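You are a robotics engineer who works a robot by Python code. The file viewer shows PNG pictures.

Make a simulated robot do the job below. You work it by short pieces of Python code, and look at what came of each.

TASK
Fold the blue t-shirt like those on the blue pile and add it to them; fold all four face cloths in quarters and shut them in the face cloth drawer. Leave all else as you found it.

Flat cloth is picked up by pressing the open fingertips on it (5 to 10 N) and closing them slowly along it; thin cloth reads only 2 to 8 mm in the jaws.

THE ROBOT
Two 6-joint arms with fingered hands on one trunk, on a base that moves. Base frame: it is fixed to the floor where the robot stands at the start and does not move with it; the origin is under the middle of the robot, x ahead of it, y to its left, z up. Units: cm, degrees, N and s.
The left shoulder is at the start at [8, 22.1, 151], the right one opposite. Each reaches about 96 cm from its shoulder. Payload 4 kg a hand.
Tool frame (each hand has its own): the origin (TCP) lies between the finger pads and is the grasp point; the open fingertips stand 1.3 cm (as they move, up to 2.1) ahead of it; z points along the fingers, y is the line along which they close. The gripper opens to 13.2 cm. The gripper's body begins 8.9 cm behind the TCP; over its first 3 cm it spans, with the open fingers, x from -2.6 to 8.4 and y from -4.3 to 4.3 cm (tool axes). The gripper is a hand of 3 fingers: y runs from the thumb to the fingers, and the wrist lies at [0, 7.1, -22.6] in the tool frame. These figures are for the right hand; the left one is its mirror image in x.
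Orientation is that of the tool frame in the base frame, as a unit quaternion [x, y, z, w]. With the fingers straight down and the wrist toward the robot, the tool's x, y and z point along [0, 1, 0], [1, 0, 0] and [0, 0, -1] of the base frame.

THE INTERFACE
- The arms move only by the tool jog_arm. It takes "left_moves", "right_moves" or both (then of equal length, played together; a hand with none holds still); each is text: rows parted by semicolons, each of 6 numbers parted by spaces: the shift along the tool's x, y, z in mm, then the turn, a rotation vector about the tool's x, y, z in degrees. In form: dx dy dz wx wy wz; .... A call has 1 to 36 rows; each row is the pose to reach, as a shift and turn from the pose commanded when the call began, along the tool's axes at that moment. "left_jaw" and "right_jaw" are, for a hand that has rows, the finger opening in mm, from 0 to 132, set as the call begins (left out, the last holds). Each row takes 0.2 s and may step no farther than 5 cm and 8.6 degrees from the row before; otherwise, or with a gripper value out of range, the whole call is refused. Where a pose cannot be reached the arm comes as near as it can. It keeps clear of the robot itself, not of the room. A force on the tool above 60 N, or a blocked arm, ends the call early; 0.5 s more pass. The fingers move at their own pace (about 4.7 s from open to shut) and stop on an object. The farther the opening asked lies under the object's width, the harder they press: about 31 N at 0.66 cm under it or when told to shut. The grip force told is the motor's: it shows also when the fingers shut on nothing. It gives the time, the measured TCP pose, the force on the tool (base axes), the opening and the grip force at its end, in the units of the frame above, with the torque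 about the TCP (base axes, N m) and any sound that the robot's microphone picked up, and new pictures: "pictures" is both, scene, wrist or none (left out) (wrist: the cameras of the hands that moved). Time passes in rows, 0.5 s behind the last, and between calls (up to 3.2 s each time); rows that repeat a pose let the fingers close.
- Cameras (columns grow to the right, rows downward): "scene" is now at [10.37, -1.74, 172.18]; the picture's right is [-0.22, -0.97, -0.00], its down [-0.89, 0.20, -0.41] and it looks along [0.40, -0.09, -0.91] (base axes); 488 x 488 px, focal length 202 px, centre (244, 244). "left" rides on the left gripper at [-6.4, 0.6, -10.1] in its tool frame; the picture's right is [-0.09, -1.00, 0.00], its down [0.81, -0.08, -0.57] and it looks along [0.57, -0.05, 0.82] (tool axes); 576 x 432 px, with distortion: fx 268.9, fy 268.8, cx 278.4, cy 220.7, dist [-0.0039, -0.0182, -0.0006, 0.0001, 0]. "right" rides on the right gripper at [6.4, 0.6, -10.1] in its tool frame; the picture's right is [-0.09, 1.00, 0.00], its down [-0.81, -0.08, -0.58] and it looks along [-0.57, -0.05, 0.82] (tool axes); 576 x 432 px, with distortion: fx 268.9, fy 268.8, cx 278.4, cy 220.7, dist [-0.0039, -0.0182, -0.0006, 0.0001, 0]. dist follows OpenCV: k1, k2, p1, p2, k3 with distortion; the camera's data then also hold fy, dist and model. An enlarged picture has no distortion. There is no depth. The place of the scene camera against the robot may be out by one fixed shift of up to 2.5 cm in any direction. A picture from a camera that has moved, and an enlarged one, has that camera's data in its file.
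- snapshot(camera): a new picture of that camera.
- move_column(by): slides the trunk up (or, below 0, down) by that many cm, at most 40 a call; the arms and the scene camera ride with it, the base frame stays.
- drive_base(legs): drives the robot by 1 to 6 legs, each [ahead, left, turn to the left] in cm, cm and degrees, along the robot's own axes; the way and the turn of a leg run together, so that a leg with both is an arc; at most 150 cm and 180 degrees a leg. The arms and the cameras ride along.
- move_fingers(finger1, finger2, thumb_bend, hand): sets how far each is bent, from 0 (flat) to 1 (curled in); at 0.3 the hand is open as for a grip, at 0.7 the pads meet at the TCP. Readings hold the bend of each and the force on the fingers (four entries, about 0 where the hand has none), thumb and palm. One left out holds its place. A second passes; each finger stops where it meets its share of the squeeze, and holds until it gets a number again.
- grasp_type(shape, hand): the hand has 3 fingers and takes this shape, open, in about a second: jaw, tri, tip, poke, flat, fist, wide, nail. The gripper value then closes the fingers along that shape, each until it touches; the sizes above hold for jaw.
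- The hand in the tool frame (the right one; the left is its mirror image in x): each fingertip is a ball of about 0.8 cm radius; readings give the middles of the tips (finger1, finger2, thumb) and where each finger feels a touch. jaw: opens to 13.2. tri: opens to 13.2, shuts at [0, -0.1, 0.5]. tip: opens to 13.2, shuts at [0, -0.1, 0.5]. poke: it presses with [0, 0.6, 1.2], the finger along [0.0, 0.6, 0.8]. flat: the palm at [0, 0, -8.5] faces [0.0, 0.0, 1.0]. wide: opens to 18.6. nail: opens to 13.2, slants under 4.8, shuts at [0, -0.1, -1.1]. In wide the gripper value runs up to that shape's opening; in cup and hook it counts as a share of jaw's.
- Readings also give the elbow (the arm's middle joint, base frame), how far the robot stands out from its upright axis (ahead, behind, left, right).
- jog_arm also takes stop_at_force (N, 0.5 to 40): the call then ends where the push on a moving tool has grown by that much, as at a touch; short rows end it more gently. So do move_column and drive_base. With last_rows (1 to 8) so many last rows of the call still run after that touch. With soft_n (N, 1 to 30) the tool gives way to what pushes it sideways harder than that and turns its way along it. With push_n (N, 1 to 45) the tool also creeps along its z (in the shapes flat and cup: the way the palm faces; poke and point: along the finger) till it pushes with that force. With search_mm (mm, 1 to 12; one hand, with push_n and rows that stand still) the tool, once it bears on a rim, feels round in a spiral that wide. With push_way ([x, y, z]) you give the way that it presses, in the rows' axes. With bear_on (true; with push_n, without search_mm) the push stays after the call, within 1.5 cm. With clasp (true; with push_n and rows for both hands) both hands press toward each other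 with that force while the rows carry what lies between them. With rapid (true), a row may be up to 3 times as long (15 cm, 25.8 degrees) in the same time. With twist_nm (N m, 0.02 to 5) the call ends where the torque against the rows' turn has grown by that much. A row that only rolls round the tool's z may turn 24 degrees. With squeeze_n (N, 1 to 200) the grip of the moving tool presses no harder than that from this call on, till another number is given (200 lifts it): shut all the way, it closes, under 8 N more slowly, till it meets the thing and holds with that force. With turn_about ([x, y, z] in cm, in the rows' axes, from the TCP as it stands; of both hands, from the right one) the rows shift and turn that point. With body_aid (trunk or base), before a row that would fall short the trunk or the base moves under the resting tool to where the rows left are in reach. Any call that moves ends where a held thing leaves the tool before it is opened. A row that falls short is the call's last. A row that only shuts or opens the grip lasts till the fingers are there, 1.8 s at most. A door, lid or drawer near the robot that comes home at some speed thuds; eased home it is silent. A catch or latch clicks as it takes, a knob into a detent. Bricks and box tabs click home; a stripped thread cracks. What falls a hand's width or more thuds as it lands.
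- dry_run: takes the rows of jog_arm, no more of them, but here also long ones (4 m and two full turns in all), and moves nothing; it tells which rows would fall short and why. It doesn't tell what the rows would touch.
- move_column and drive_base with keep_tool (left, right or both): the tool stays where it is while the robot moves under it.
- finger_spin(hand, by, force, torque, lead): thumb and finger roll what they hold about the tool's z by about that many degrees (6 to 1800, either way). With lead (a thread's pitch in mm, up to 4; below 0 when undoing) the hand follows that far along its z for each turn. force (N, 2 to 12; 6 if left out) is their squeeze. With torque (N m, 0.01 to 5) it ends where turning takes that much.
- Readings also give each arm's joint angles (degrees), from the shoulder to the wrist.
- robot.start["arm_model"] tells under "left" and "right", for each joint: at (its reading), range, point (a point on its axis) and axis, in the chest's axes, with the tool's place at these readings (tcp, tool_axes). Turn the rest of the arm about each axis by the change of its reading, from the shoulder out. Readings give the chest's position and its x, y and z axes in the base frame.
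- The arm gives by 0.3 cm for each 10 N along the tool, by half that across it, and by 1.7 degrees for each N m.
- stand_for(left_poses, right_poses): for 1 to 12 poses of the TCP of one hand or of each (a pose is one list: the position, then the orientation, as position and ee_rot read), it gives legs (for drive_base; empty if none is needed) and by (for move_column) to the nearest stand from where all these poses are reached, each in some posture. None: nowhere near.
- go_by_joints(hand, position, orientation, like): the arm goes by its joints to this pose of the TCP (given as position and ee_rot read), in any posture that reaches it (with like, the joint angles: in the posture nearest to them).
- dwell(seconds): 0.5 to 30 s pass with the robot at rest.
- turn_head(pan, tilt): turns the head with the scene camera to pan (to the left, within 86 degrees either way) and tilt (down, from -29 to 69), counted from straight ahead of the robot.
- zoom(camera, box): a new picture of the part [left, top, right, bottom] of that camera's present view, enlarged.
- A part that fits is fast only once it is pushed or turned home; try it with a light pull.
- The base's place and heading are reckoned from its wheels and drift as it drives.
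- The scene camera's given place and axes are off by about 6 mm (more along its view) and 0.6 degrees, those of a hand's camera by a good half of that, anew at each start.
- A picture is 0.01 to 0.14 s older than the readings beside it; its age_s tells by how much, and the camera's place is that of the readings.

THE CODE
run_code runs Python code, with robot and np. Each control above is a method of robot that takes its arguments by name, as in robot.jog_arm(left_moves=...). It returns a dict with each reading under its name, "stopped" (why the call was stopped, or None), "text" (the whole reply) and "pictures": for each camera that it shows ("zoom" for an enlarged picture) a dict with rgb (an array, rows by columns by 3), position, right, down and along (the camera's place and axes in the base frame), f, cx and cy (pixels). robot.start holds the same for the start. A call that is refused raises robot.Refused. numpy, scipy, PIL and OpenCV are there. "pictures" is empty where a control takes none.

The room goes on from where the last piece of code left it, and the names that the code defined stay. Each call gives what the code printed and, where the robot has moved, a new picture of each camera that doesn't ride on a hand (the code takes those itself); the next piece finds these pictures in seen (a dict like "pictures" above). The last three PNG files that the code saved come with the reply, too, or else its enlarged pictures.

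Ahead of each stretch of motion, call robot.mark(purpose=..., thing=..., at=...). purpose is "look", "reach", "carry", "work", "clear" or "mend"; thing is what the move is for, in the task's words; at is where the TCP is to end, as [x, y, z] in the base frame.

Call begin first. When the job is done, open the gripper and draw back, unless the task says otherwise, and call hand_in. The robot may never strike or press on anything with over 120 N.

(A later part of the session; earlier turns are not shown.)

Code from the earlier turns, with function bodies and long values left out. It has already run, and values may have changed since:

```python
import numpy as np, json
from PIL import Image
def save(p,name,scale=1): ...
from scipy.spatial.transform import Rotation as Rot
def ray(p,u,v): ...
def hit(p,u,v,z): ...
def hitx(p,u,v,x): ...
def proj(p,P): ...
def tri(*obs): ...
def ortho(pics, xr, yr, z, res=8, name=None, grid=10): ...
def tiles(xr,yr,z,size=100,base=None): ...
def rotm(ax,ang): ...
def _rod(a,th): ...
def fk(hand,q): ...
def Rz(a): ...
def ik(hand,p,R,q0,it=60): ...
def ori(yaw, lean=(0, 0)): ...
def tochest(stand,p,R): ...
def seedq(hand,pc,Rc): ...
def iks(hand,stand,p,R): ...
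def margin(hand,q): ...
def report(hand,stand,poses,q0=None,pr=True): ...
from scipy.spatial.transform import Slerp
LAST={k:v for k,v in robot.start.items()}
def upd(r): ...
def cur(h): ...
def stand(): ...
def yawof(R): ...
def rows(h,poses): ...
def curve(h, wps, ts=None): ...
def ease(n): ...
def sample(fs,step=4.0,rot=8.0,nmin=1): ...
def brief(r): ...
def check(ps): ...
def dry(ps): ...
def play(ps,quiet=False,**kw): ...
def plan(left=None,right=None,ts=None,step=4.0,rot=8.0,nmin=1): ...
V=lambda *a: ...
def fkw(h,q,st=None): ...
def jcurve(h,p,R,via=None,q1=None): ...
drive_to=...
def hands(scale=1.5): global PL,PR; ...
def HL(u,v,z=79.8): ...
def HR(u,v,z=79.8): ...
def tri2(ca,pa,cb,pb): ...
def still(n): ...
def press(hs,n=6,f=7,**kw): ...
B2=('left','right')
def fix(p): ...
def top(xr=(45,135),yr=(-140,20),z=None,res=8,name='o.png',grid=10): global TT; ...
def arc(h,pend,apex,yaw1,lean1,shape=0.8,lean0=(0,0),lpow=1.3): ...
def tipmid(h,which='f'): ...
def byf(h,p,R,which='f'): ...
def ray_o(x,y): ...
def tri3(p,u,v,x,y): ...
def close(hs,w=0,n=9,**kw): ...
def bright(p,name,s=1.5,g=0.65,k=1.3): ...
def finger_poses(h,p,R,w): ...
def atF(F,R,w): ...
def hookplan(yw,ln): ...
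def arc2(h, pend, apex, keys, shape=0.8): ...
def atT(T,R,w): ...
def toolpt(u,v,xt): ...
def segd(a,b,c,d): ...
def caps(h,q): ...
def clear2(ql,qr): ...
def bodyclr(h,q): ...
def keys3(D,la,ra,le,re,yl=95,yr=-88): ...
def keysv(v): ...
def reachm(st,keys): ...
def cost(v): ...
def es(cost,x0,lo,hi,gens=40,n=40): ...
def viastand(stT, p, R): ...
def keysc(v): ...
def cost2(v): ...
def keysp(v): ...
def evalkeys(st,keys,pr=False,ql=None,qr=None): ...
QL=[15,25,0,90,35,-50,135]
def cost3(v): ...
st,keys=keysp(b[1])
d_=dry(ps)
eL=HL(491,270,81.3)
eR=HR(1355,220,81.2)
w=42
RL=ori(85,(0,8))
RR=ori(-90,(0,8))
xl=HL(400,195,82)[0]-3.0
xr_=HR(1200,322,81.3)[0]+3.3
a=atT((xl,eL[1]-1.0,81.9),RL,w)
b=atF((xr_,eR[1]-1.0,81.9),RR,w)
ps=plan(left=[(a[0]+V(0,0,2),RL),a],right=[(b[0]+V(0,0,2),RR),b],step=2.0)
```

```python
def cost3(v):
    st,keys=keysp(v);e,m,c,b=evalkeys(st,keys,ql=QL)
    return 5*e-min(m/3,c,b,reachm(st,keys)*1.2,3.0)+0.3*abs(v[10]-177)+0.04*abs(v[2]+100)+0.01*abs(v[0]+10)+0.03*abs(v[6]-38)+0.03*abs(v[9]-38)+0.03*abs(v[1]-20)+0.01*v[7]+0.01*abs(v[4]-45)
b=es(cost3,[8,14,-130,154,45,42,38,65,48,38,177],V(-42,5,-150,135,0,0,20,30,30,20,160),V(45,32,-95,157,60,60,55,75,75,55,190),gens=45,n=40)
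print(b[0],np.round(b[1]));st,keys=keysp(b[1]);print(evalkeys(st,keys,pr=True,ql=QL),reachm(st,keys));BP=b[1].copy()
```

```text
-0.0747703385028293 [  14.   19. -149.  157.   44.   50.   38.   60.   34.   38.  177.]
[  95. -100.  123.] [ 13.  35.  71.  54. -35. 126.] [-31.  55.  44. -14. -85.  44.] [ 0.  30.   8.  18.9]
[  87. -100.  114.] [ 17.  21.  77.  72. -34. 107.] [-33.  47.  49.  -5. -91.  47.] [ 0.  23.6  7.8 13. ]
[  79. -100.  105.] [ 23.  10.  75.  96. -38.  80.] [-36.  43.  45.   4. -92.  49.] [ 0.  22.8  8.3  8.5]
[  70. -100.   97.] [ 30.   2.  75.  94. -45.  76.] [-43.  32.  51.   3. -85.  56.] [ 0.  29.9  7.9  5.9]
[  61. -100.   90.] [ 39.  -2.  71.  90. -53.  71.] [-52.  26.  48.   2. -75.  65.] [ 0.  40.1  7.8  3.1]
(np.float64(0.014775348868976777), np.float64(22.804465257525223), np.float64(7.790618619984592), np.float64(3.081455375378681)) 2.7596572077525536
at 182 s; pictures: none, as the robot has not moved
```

```python
for v in ([10,12,-138,154,42,42,36,65,45,38,177],[8,12,-134,154,40,40,34,68,48,38,177],[5,10,-130,152,40,38,32,70,50,38,177]):
    st,keys=keysp(v);print(v,np.round(evalkeys(st,keys,pr=True,ql=QL),1),reachm(st,keys))
```

```text
[  95. -100.  123.] [  4.  40.  68.  32. -31. 147.] [-24.  52.  52. -14. -83.  33.] [ 0.  24.9  7.6 20. ]
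[  87. -100.  114.] [  6.  24.  80.  40. -29. 139.] [-26.  42.  61.  -9. -91.  35.] [ 0.  24.1  7.9 13.2]
[  79. -100.  105.] [  9.  11.  84.  59. -25. 119.] [-29.  34.  64.  -3. -94.  39.] [ 0.  21.   7.8  7.3]
[  70. -100.   97.] [ 13.  -0.  86.  74. -26. 101.] [-34.  23.  69.  -1. -91.  44.] [ 0.  24.   7.8  4. ]
[  61. -100.   90.] [ 20.  -9.  84.  87. -31.  83.] [-41.  16.  69.   2. -86.  51.] [ 0.  28.8  7.8  1.2]
[10, 12, -138, 154, 42, 42, 36, 65, 45, 38, 177] [ 0.  21.   7.6  1.2] 4.216636940409785
[  95. -100.  123.] [  3.  38.  73.  23. -33. 156.] [-23.  48.  59. -14. -83.  30.] [ 0.  15.7  7.2 18.6]
[  87. -100.  114.] [  4.  22.  84.  29. -30. 150.] [-26.  37.  68. -10. -90.  32.] [ 0.  22.4  8.1 11.9]
[  79. -100.  105.] [  7.   9.  88.  45. -23. 133.] [-28.  29.  71.  -5. -94.  36.] [ 0.  21.5  7.8  6. ]
[  70. -100.   97.] [ 10.  -3.  90.  62. -22. 113.] [-33.  19.  74.  -2. -91.  41.] [ 0.  23.5  7.8  3.5]
[  61. -100.   90.] [ 15. -12.  88.  81. -24.  90.] [-39.  12.  75.   2. -88.  47.] [ 0.  27.3  7.8 -0.2]
[8, 12, -134, 154, 40, 40, 34, 68, 48, 38, 177] [ 0.  15.7  7.2 -0.2] 5.969016594880998
[  95. -100.  123.] [  2.  40.  74.  16. -35. 163.] [-22.  49.  58. -13. -81.  26.] [ 0.   8.6  7.  19.3]
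[  87. -100.  114.] [  3.  24.  86.  19. -32. 160.] [-25.  38.  69. -10. -90.  28.] [ 0.  11.9  7.6 12.3]
[  79. -100.  105.] [  4.  10.  91.  27. -26. 151.] [-27.  29.  73.  -5. -94.  31.] [ 0.  20.7  7.9  6. ]
[  70. -100.   97.] [  7.  -3.  94.  39. -21. 138.] [-31.  19.  78.  -2. -94.  36.] [ 0.  21.4  7.8  3.4]
[  61. -100.   90.] [ 10. -13.  94.  60. -19. 114.] [-36.  11.  79.   1. -91.  41.] [ 0.  21.5  7.8  0.1]
[5, 10, -130, 152, 40, 38, 32, 70, 50, 38, 177] [0.  8.6 7.  0.1] 5.740523706407828
at 182 s; pictures: none, as the robot has not moved
```

```python
robot.mark(purpose='carry',thing='folded blue t-shirt to the blue pile',at=[61,-100,89])
r=upd(robot.move_column(by=23.5));brief(r)
STP=(10,-136,10,153.95)
def pairpath(tL,tR,lift_first=0.35):
    # rigid pair: middle moves, line between the hands turns, each hand leans
    pL,RL=cur('left');pR,RR=cur('right')
    m0=(pL+pR)/2;m1=(tL[0]+tR[0])/2;d0=pL-pR;d1=tL[0]-tR[0]
    a0=np.degrees(np.arctan2(d0[1],d0[0]));a1=np.degrees(np.arctan2(d1[1],d1[0]));L0=np.linalg.norm(d0[:2]);L1=np.linalg.norm(d1[:2])
    def mk(sg,R0,R1):
        sl=Slerp([0,1],Rot.from_matrix(np.array([R0,Rz(a0-a1)@R1])))
        def f(t):
            t=min(1,max(0,t));u=np.clip((t-lift_first)/(1-lift_first),0,1);u=u*u*(3-2*u);tz=np.sin(min(1,t/0.7)*np.pi/2)
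            m=m0+(m1-m0)*u;m[2]=m0[2]+(m1[2]-m0[2])*tz;a=(a1-a0)*u
            return m+sg*Rz(a0+a)@V((L0+(L1-L0)*t)/2,0,0),Rz(a)@sl(np.sin(t*np.pi/2)).as_matrix()
        return f
    return mk(1,RL,tL[1]),mk(-1,RR,tR[1])
tL=viastand(STP,V(95,-100.3,124),ori(178,(42,0)));tR=viastand(STP,V(96.1,-121.5,124),ori(3,(65,0)))
fl,fr=pairpath(tL,tR)
ps=plan(left=fl,right=fr,step=3,rot=6);check(ps);d_=dry(ps)
hands()
```

```text
t=185.5 stopped=None
 l p=[ 86.97 -54.58 104.96] yaw=85 F=[-0.1, 0.1, -1.0] w=0.93 g=18.4 q=[8, 34, 69, 28, -86, 122]
 r p=[ 65.71 -54.45 104.8 ] yaw=-90 F=[0.4, -0.6, -1.2] w=1.02 g=17.8 q=[-28, 32, 68, 49, -107, 88]
 base [18.43, -28.57, -42.0] chest z 153.92
left n 31 max err 0.0 cm 0.1 deg min margin 20 min elbow z 124 end q [  2.  43.  64.  28. -29. 152.]
right n 31 max err 4.1 cm 10.9 deg min margin 0 min elbow z 124 end q [-22.  55.  48. -15. -83.  29.]
dry: right hand would fall short: row 7, 8, 9, 10, 11, 12, 13, 14, 15, 16, 17, 18, 19, 20, 21, 22, 23, 24 (row 7: joint 5 at its end (1 is at the shoulder); short by 1.4 cm and 4.0 degrees; another posture of the arm reaches the last pose; with body_aid the robot looks for a place from which the rows are in reach)
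left fingertips at the last pose, as now bent (base frame): [[99.5, -72.4, 122.3], [97.6, -73.8, 122.3], [99.4, -74.3, 124.0]]
right fingertips at the last pose, as now bent (base frame): [[84.3, -87.5, 123.9], [82.5, -89.0, 124.0], [82.7, -87.5, 122.0]]
at 186 s; pictures: scene, hands.png
```

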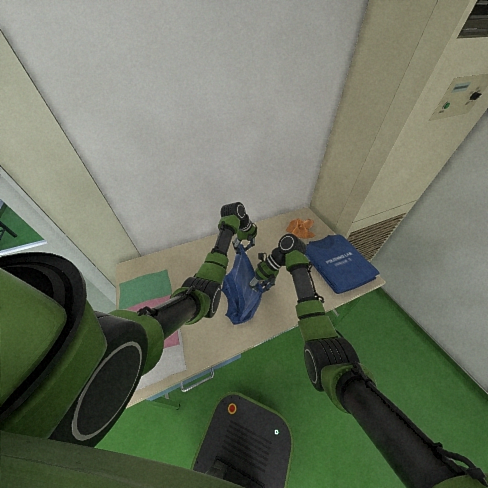

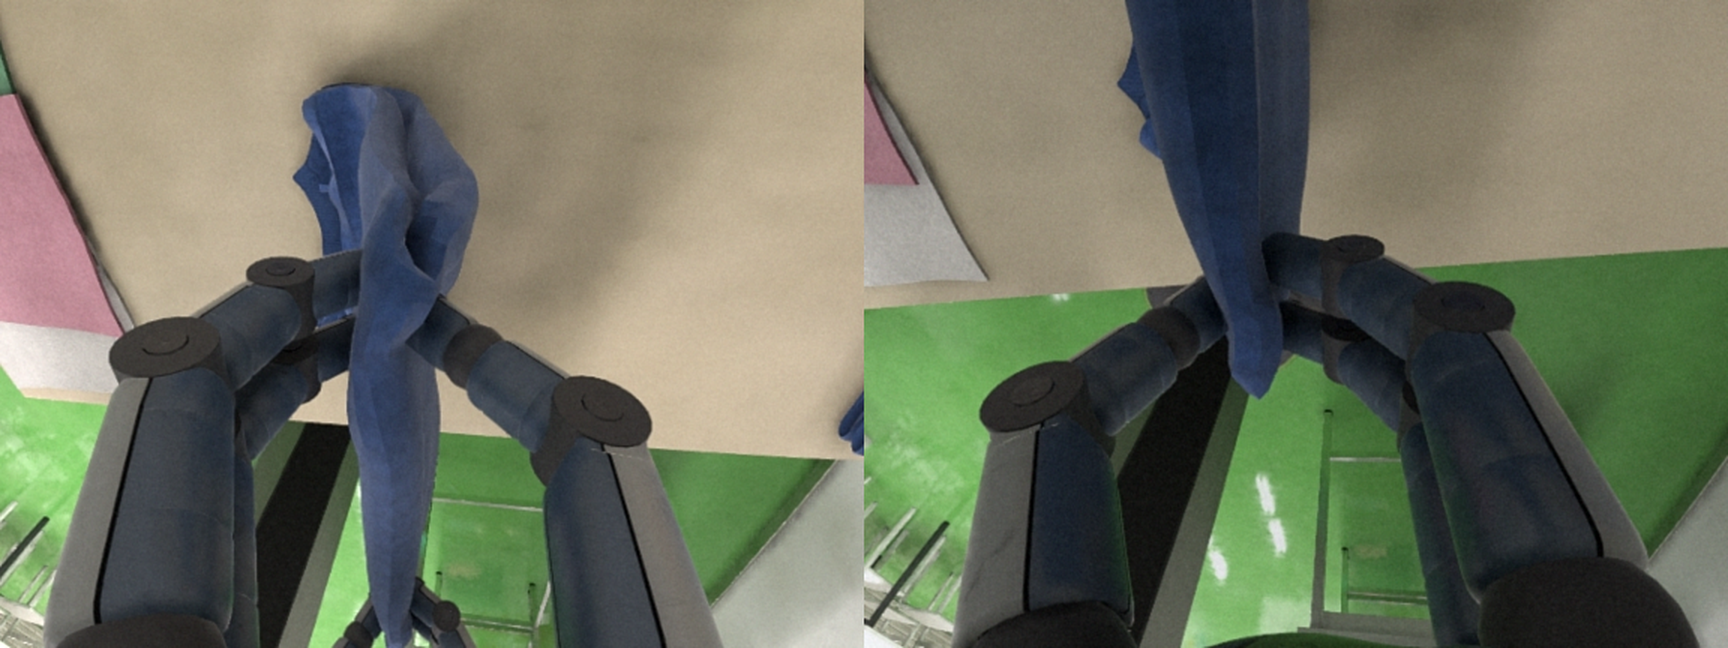

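```python
def pairpath(tL,tR,t_turn=0.4,t_lean=(0.8,0.45),z0=0.08,z1=0.75):
    pL,RL=cur('left');pR,RR=cur('right')
    m0=(pL+pR)/2;m1=(tL[0]+tR[0])/2;d0=pL-pR;d1=tL[0]-tR[0]
    a0=np.degrees(np.arctan2(d0[1],d0[0]));a1=np.degrees(np.arctan2(d1[1],d1[0]));L0=np.linalg.norm(d0[:2]);L1=np.linalg.norm(d1[:2])
    ss=lambda u:(lambda c:c*c*(3-2*c))(np.clip(u,0,1))
    def mk(sg,R0,R1,tl):
        sl=Slerp([0,1],Rot.from_matrix(np.array([R0,Rz(a0-a1)@R1])))
        def f(t):
            t=min(1,max(0,t));u=ss((t-t_turn)/(1-t_turn));tz=ss((t-z0)/(z1-z0))
            m=m0+(m1-m0)*u;m[2]=m0[2]+(m1[2]-m0[2])*tz;a=(a1-a0)*u
            return m+sg*Rz(a0+a)@V((L0+(L1-L0)*t)/2,0,0),Rz(a)@sl(min(1,t/tl)).as_matrix()
        return f
    return mk(1,RL,tL[1],t_lean[0]),mk(-1,RR,tR[1],t_lean[1])
for tt,tl,z0,z1 in [(0.4,(0.8,0.5),0.08,0.75),(0.35,(0.8,0.45),0.1,0.8),(0.3,(0.8,0.5),0.1,0.9)]:
    fl,fr=pairpath(tL,tR,tt,tl,z0,z1);ps=plan(left=fl,right=fr,step=3.5,rot=7);check(ps)
    o=report('right',stand(),ps['right'],q0=np.array(LAST['right_joint angles']),pr=False);print([int(a[0][5]) for a in o])
```

```text
left n 29 max err 0.0 cm 0.1 deg min margin 20 min elbow z 123 end q [  2.  43.  64.  28. -29. 152.]
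right n 29 max err 0.1 cm 0.3 deg min margin 0 min elbow z 124 end q [-22.  55.  48. -15. -83.  29.]
[-106, -106, -106, -106, -107, -107, -108, -109, -111, -112, -113, -114, -115, -115, -114, -114, -113, -112, -109, -107, -103, -100, -96, -92, -89, -86, -83, -82, -82]
left n 28 max err 0.0 cm 0.1 deg min margin 20 min elbow z 123 end q [  2.  43.  64.  28. -29. 152.]
right n 28 max err 0.0 cm 0.0 deg min margin 4 min elbow z 124 end q [-22.  55.  48. -15. -83.  29.]
[-106, -106, -106, -106, -106, -106, -107, -108, -109, -109, -110, -110, -110, -111, -110, -110, -108, -107, -104, -102, -98, -95, -91, -88, -85, -83, -82, -82]
left n 27 max err 0.0 cm 0.1 deg min margin 20 min elbow z 123 end q [  2.  43.  64.  28. -29. 152.]
right n 27 max err 0.0 cm 0.0 deg min margin 5 min elbow z 124 end q [-22.  55.  48. -15. -83.  29.]
[-106, -106, -106, -106, -106, -106, -107, -108, -108, -109, -109, -109, -107, -106, -105, -104, -102, -100, -98, -96, -93, -91, -88, -85, -83, -82, -82]
at 186 s; pictures: none, as the robot has not moved
```

```python
fl,fr=pairpath(tL,tR,0.38,(0.8,0.45),0.1,0.8);ps=plan(left=fl,right=fr,step=3.5,rot=7);check(ps);d_=dry(ps)
if 'every row' in d_['text']:
    r=play(ps)
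    hands();Image.open('hands.png').save('before.png')
    zz=robot.zoom(camera='scene',box=[200,150,340,290]);save(zz['pictures']['zoom'],'z.png',1.5)
```

```text
left n 29 max err 0.0 cm 0.1 deg min margin 20 min elbow z 123 end q [  2.  43.  64.  28. -29. 152.]
right n 29 max err 0.0 cm 0.0 deg min margin 3 min elbow z 124 end q [-22.  55.  48. -15. -83.  29.]
dry: every row is in reach
left fingertips at the last pose, as now bent (base frame): [[99.5, -72.4, 122.3], [97.6, -73.8, 122.3], [99.4, -74.3, 124.0]]
right fingertips at the last pose, as now bent (base frame): [[84.3, -87.5, 123.9], [82.5, -89.0, 124.0], [82.7, -87.5, 122.0]]
t=192.6 stopped=None
 l p=[ 99.21 -74.02 124.09] yaw=125 F=[-1.2, 1.3, 1.5] w=0.93 g=18.1 q=[2, 43, 66, 28, -30, 152]
 r p=[ 83.18 -87.86 124.07] yaw=-45 F=[2.0, -1.2, -1.1] w=0.9 g=18.2 q=[-22, 55, 50, -14, -84, 29]
 base [18.43, -28.57, -42.0] chest z 153.92
 left joints allow a turn about the tool's z of: [120.0, -10.0] | right joints allow a turn about the tool's z of: [130.0, -210.0]
at 194 s; pictures: scene, hands.png, before.png, z.png
```

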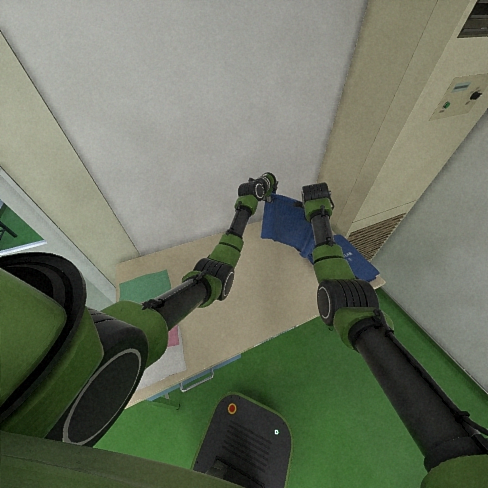

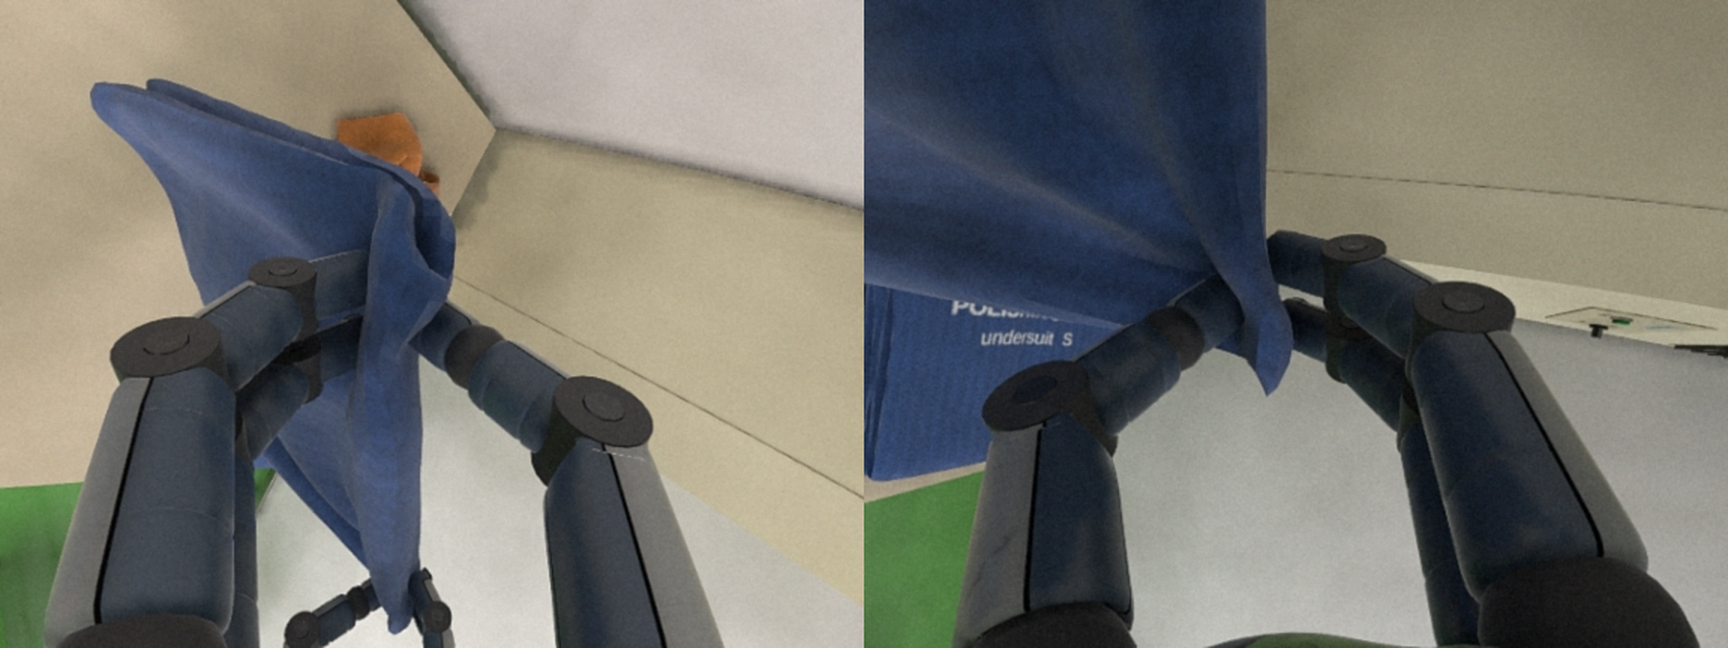

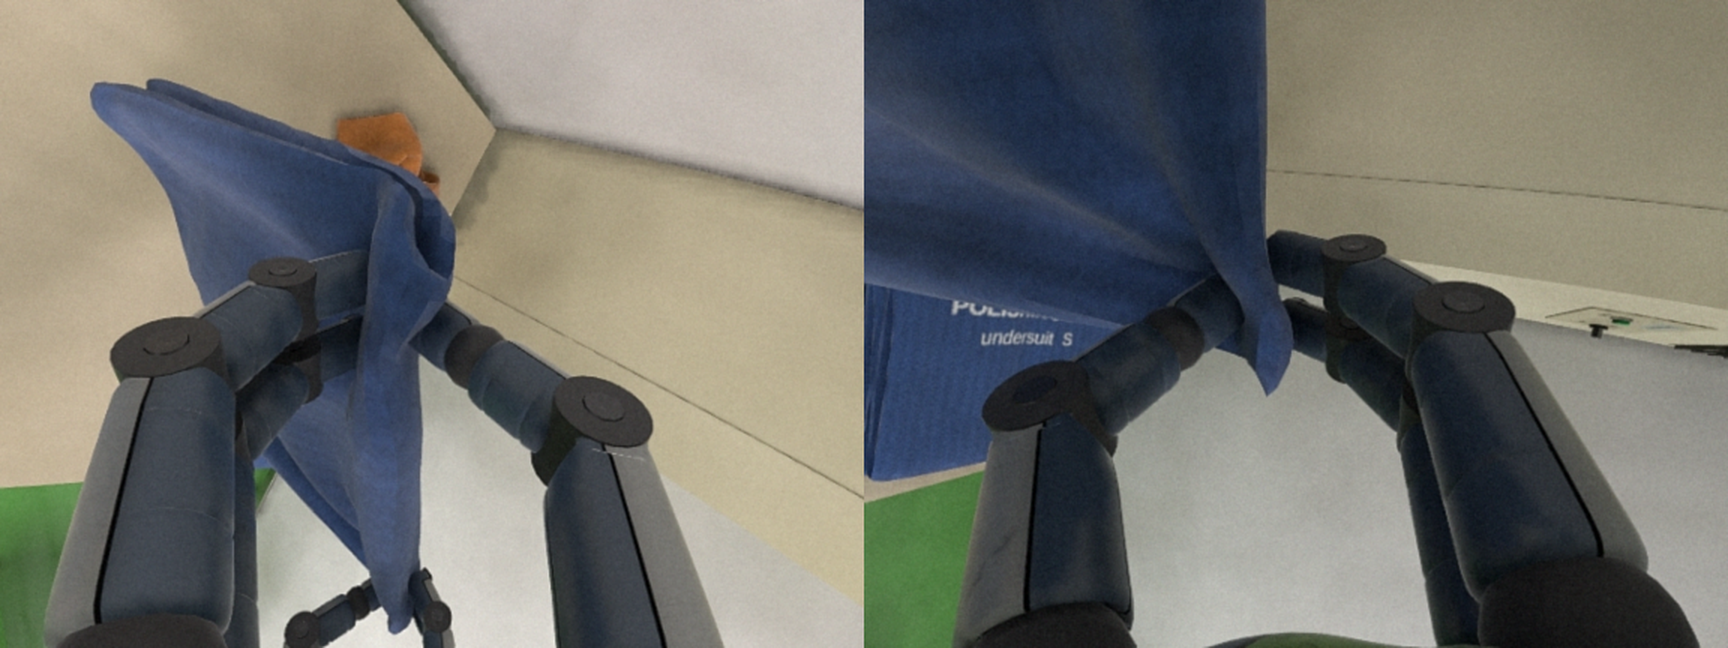

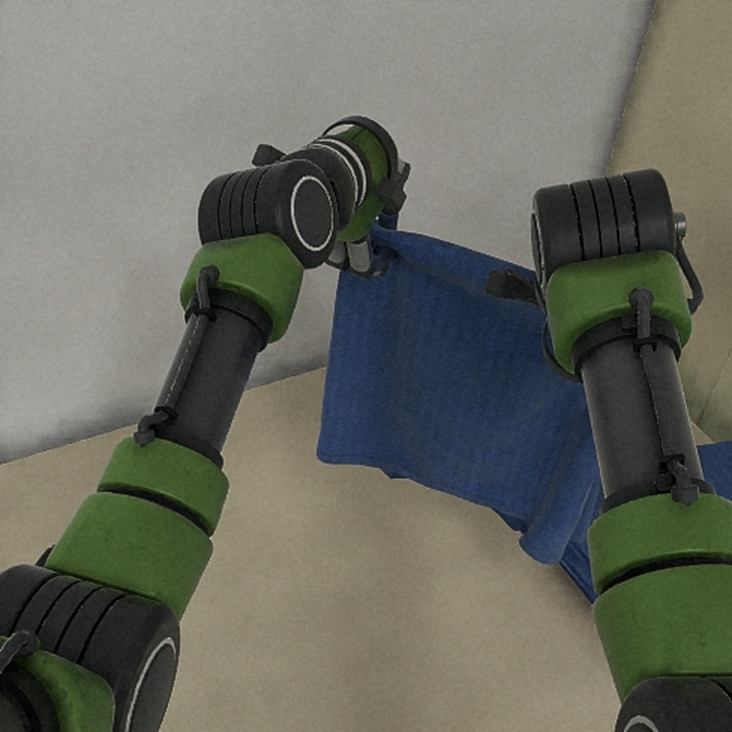

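```python
r=drive_to(10,-136,10)
r=upd(robot.turn_head(pan=5,tilt=48))
hands();top(xr=(50,125),yr=(-135,-85),z=85.5,res=14)
zz=robot.zoom(camera='scene',box=[170,170,300,300]);save(zz['pictures']['zoom'],'z.png',1.5)
```

```text
t=199.4 stopped=None
 l p=[  96.16 -100.13  124.07] yaw=177 F=[-1.9, -0.1, 1.8] w=0.93 g=18.0 q=[2, 43, 66, 27, -30, 153]
 r p=[  96.91 -121.41  124.07] yaw=6 F=[3.0, 1.2, -1.4] w=0.93 g=18.3 q=[-22, 55, 50, -14, -84, 29]
 base [10.36, -134.92, 8.8] chest z 153.92
 cut short: leg 1
at 201 s; pictures: scene, hands.png, o.png, z.png
```

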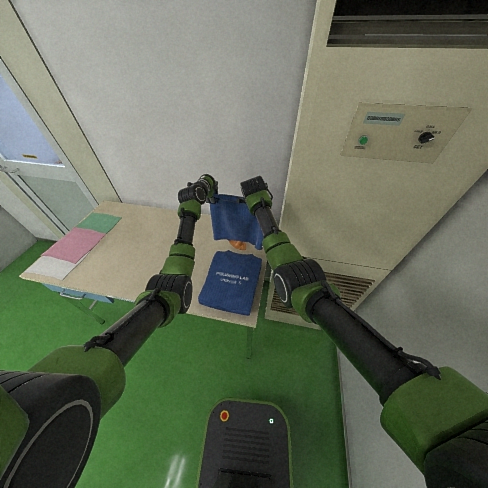

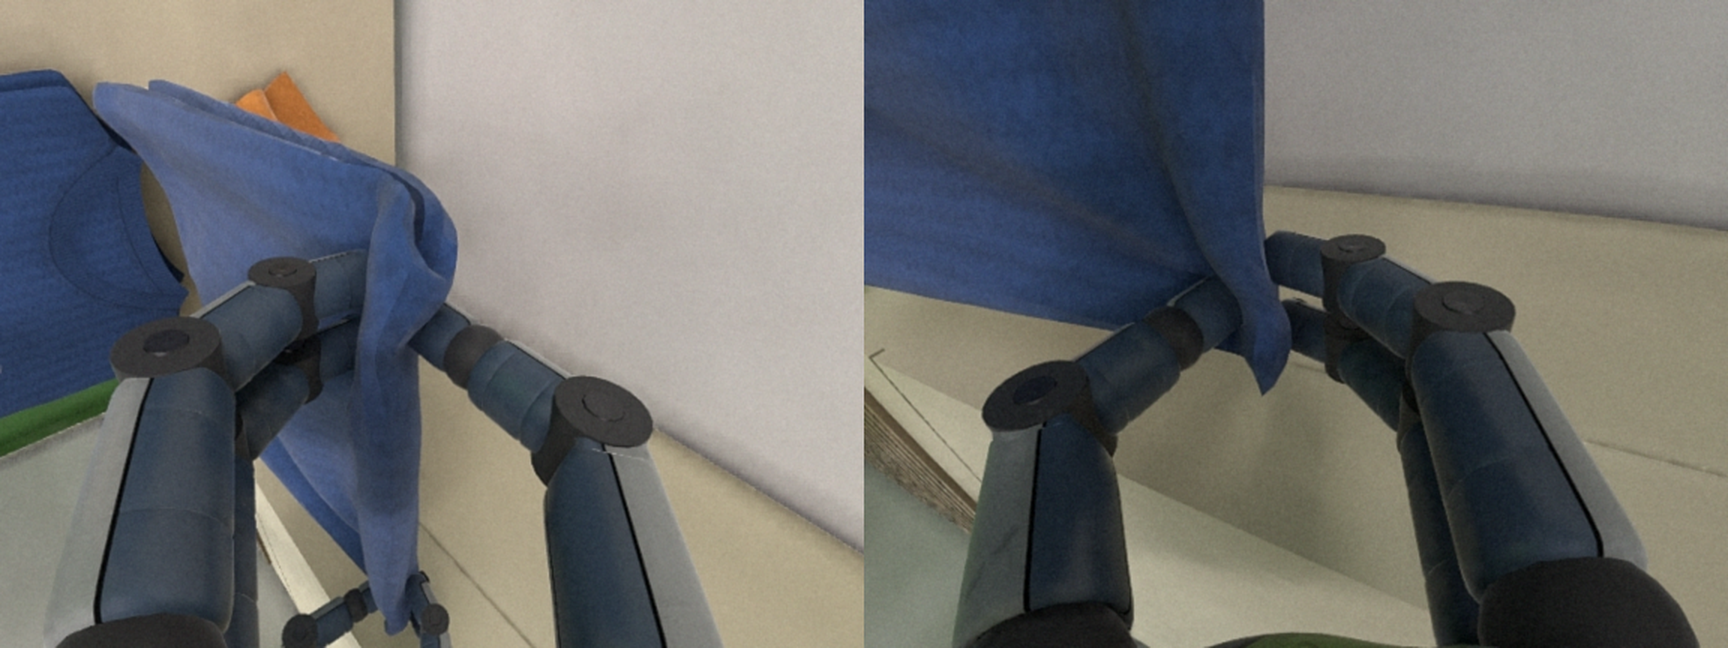

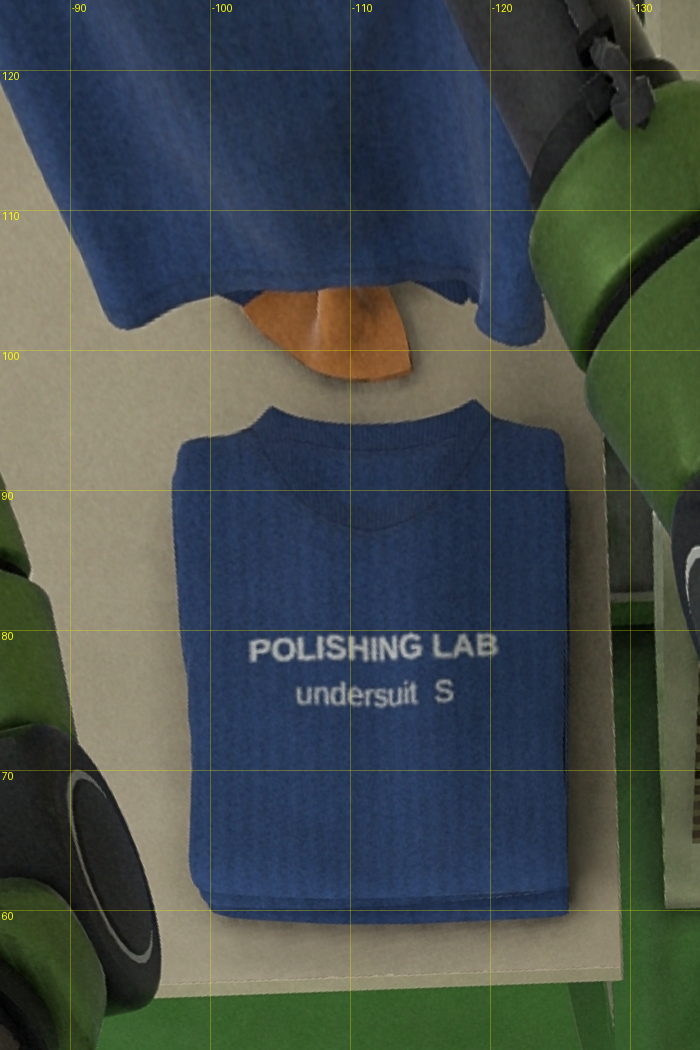

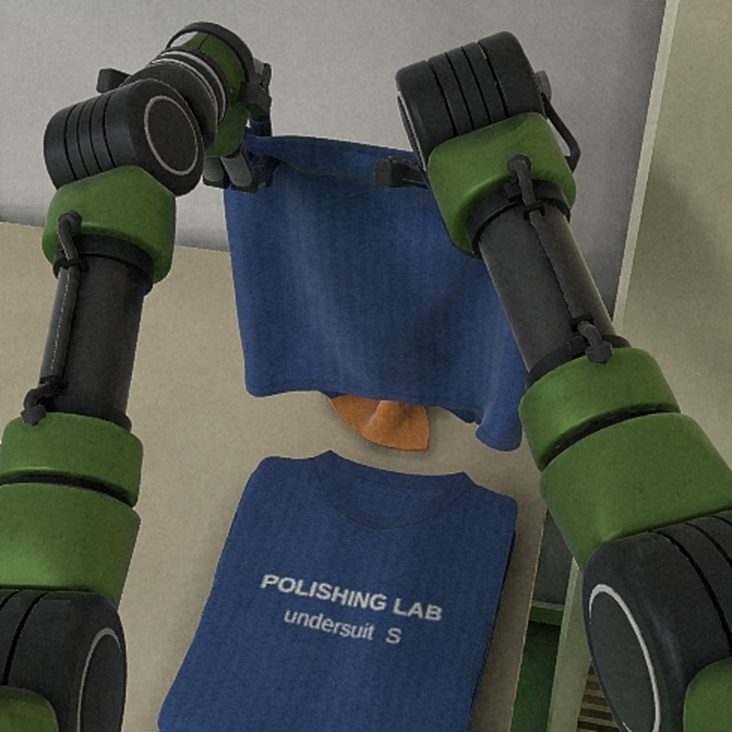

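```python
print([l for l in r['text'].split('\n') if not l.startswith(('left','right'))])
Zs=fix(zz['pictures']['zoom']);k=1/1.5
print('pile collar R',tri((PL,185*k,290*k),(Zs,465*k,472*k)))
print('pile shoulder L',tri((PL,58*k,72*k),(Zs,262*k,458*k)))
print('pile neck low',tri((PL,50*k,235*k),(Zs,385*k,531*k)))
print('hem L',tri((PL,95*k,92*k),(Zs,250*k,395*k)))
print('collar R ray',[hit(Zs,465*k,472*k,z_) for z_ in (84,85,86)])
print('cabinet', hit(fix(seen['scene']),265,318,0),hit(fix(seen['scene']),338,330,0))
```

```text
['time_s: 201.0', 'trunk travel left (down, up): [-79.2, 4.8]', 'robot x, y, heading: [10.36, -134.92, 8.8]', 'stands out: [92.0, 29.0, 31.0, 31.0]', 'chest position: [10.88, -134.74, 153.92]', 'chest axes: [[0.9877, 0.1565, -0.0042], [-0.1565, 0.9877, -0.0008], [0.004, 0.0015, 1.0]]', 'head pan, tilt: [4.9, 47.9]']
pile collar R (array([  97.56, -118.53,   83.52]), [0.43, 0.43])
pile shoulder L (array([ 93.28, -96.81,  84.66]), [0.78, 0.78])
pile neck low (array([  88.62, -110.97,   81.64]), [1.5, 1.5])
hem L (array([ 93.91, -97.  ,  94.18]), [0.13, 0.13])
collar R ray [array([  97.61, -118.84,   84.  ]), array([  96.81, -118.98,   85.  ]), array([  96.01, -119.12,   86.  ])]
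cabinet [  95.57 -133.38    0.  ] [ 100.37 -195.98    0.  ]
at 201 s; pictures: none, as the robot has not moved
```

```python
def pair(x,ym,z,ll,lr,half=10.65): return (V(x-0.3,ym+half,z),ori(178,(ll,0))),(V(x+0.3,ym-half,z),ori(2,(lr,0)))
K=[pair(97.5,-111.9,118,42,62),pair(96.3,-112.0,115.2,42,60),pair(92,-112.0,113,41,57),pair(86,-112.1,108,40,52)]
robot.mark(purpose='carry',thing='folded blue t-shirt onto the blue pile',at=[64.7,-101.6,89.3])
ps=plan(left=[k_[0] for k_ in K],right=[k_[1] for k_ in K],ts=[.33,.48,.68,1],step=1.6,rot=6);check(ps);d_=dry(ps)
if 'every row' in d_['text']:
    r=play(ps);hands()
    zz=robot.zoom(camera='scene',box=[170,190,300,320]);save(zz['pictures']['zoom'],'z.png',1.5)
```

```text
left n 19 max err 0.0 cm 0.1 deg min margin 20 min elbow z 120 end q [  3.  21.  75.  38. -21. 141.]
right n 19 max err 0.0 cm 0.0 deg min margin 27 min elbow z 127 end q [-24.  38.  59.  -7. -88.  31.]
dry: every row is in reach
left fingertips at the last pose, as now bent (base frame): [[84.6, -100.2, 106.4], [84.6, -102.6, 106.3], [86.0, -101.4, 107.9]]
right fingertips at the last pose, as now bent (base frame): [[86.8, -121.5, 107.8], [86.8, -123.9, 107.8], [85.3, -122.8, 106.3]]
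t=205.2 stopped=None
 l p=[  85.67 -101.46  107.98] yaw=177 F=[-2.5, -0.4, 1.4] w=0.93 g=17.9 q=[3, 22, 76, 37, -22, 141]
 r p=[  86.23 -122.72  107.97] yaw=3 F=[2.5, 0.8, -1.0] w=0.93 g=18.2 q=[-24, 38, 60, -8, -88, 31]
 base [10.36, -134.92, 8.8] chest z 153.92
 left joints allow a turn about the tool's z of: [330.0, 0.0] | right joints allow a turn about the tool's z of: [120.0, -210.0]
at 206 s; pictures: scene, hands.png, z.png
```

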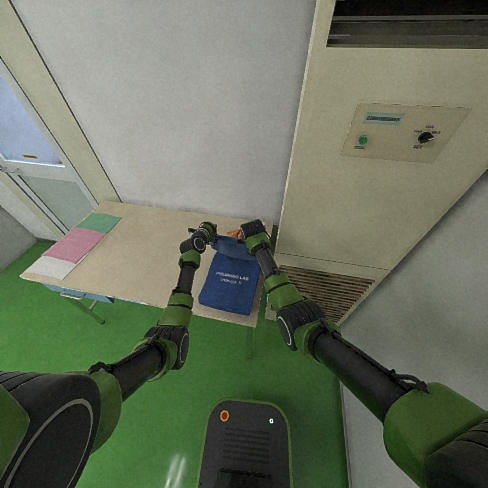

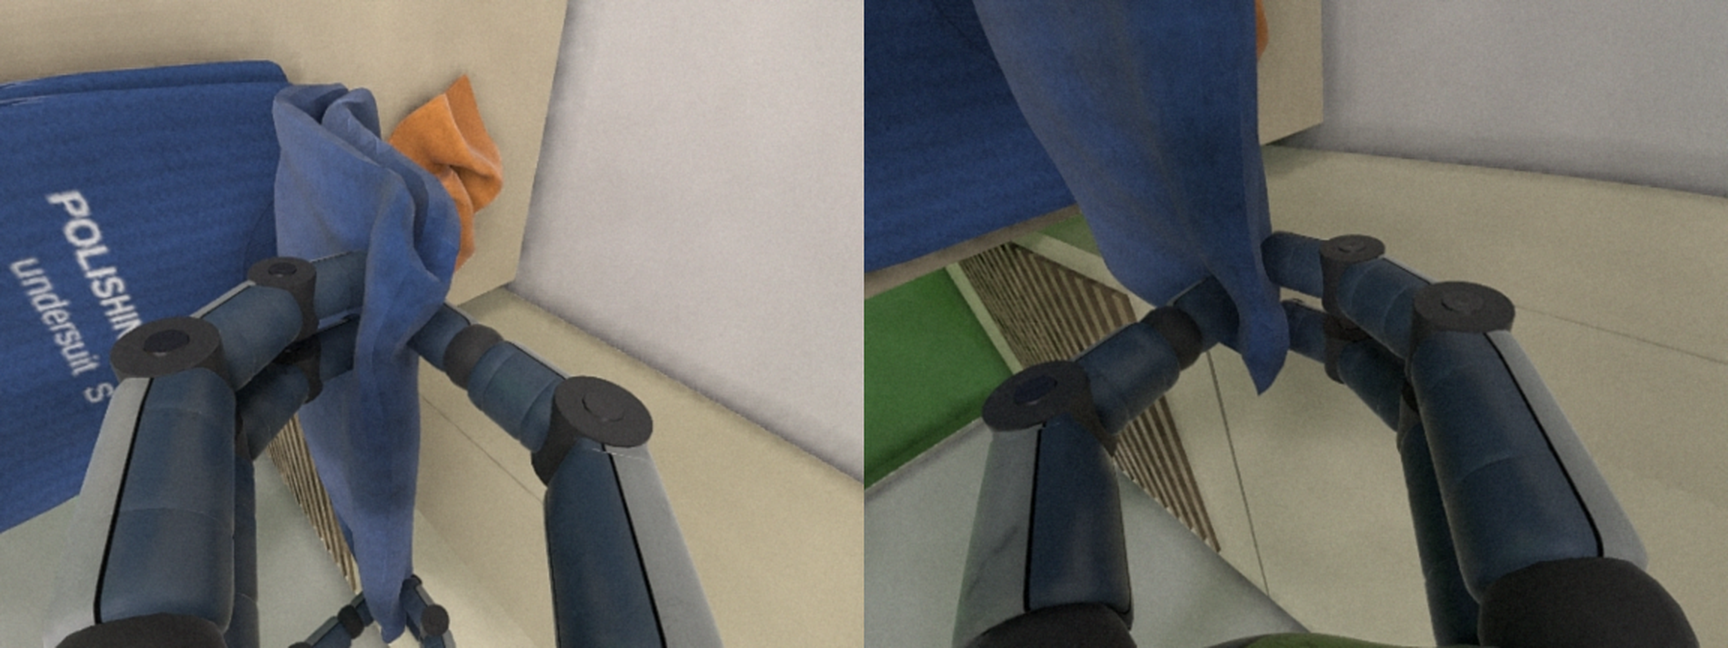

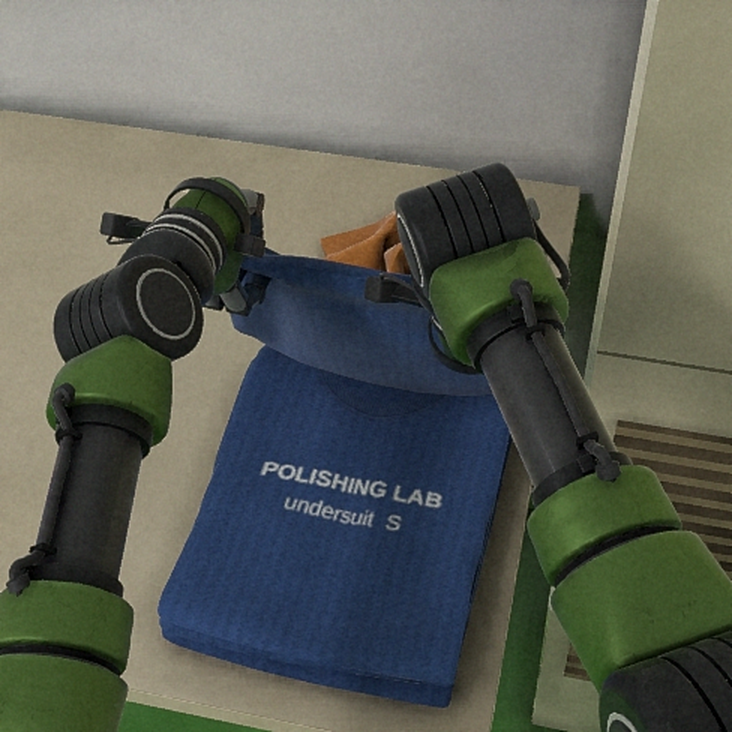

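```python
K=[pair(76,-112.2,99,40,45),pair(67.5,-112.3,92,38,40)]
ps=plan(left=[k_[0] for k_ in K],right=[k_[1] for k_ in K],step=1.8,rot=6);check(ps);d_=dry(ps)
if 'every row' in d_['text']:
    r=play(ps);hands();top(xr=(50,125),yr=(-135,-85),z=87,res=14)
```

```text
left n 16 max err 0.0 cm 0.1 deg min margin 32 min elbow z 116 end q [  9.  -3.  81.  88. -18.  87.]
right n 16 max err 0.0 cm 0.0 deg min margin 25 min elbow z 120 end q [-33.  18.  69.  -1. -88.  40.]
dry: every row is in reach
left fingertips at the last pose, as now bent (base frame): [[66.1, -100.4, 90.4], [66.1, -102.8, 90.2], [67.6, -101.7, 91.8]]
right fingertips at the last pose, as now bent (base frame): [[68.1, -121.7, 91.8], [68.2, -124.1, 91.8], [66.5, -123.0, 90.7]]
t=210.0 stopped=None
 l p=[  67.32 -101.74   91.86] yaw=178 F=[-1.4, -0.3, 2.1] w=0.93 g=17.2 q=[8, -3, 81, 91, -18, 84]
 r p=[  67.81 -122.92   92.08] yaw=2 F=[2.1, 0.0, -0.9] w=0.93 g=17.6 q=[-32, 18, 69, -1, -88, 40]
 base [10.36, -134.92, 8.8] chest z 153.93
 left joints allow a turn about the tool's z of: [330.0, -10.0] | right joints allow a turn about the tool's z of: [110.0, -220.0]
at 210 s; pictures: scene, hands.png, o.png
```

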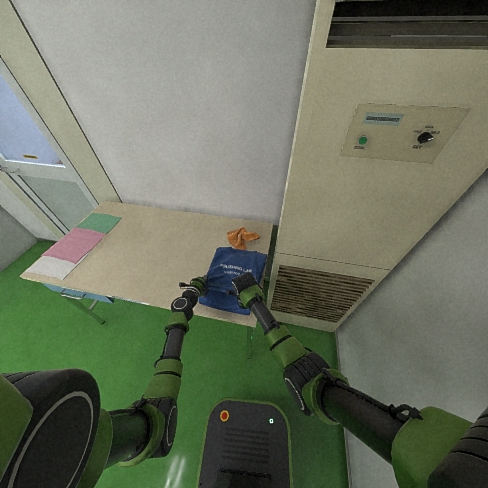

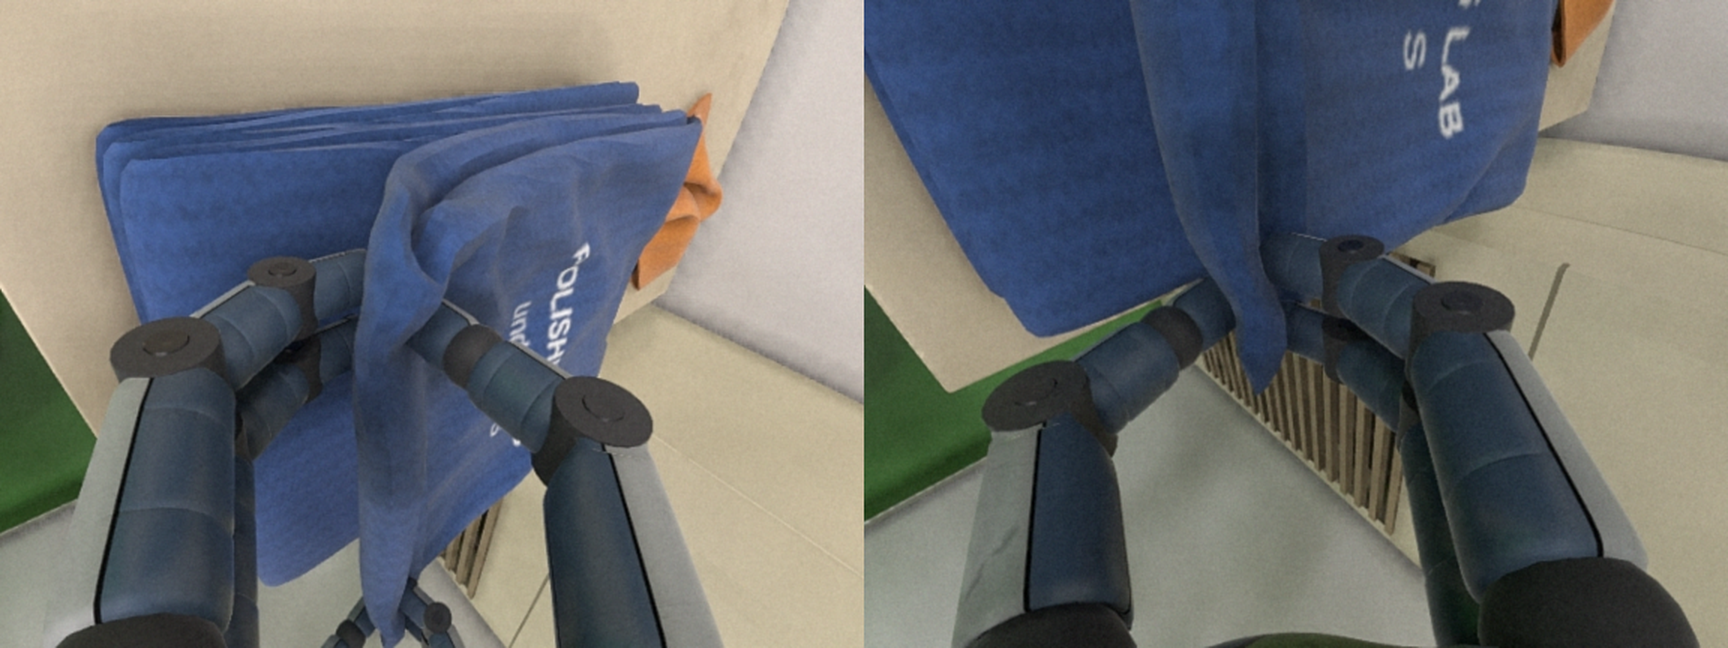

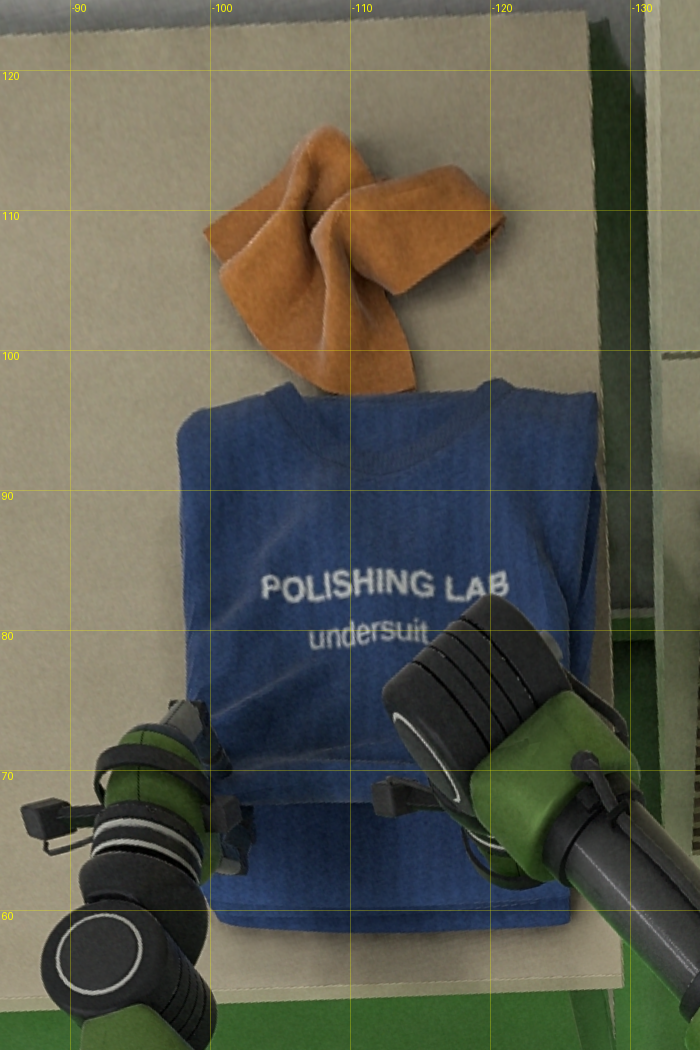

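```python
K=[pair(64.8,-111.9,90.6,40,42),pair(62.8,-111.6,89.0,42,44)]
ps=plan(left=[k_[0] for k_ in K],right=[k_[1] for k_ in K],step=0.8,rot=6);check(ps);d_=dry(ps)
if 'every row' in d_['text']:
    r=play(ps);hands();top(xr=(50,125),yr=(-135,-85),z=87.3,res=14)
```

```text
left n 9 max err 0.0 cm 0.1 deg min margin 50 min elbow z 116 end q [ 13.  -8.  78. 114. -26.  58.]
right n 9 max err 0.0 cm 0.0 deg min margin 28 min elbow z 118 end q [-38.  13.  70.  -4. -81.  46.]
dry: every row is in reach
left fingertips at the last pose, as now bent (base frame): [[61.4, -99.6, 87.4], [61.4, -102.0, 87.3], [62.8, -100.9, 89.0]]
right fingertips at the last pose, as now bent (base frame): [[63.4, -121.1, 88.7], [63.5, -123.5, 88.8], [61.9, -122.3, 87.4]]
t=212.5 stopped=None
 l p=[  62.49 -100.89   89.02] yaw=178 F=[-0.8, 0.3, 2.2] w=0.93 g=17.9 q=[13, -8, 78, 113, -26, 60]
 r p=[  63.08 -122.3    89.02] yaw=3 F=[2.6, 0.9, -0.3] w=0.93 g=18.1 q=[-38, 13, 71, -3, -82, 46]
 base [10.36, -134.92, 8.8] chest z 153.93
 left joints allow a turn about the tool's z of: [310.0, -20.0] | right joints allow a turn about the tool's z of: [100.0, -230.0]
at 213 s; pictures: scene, hands.png, o.png
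```

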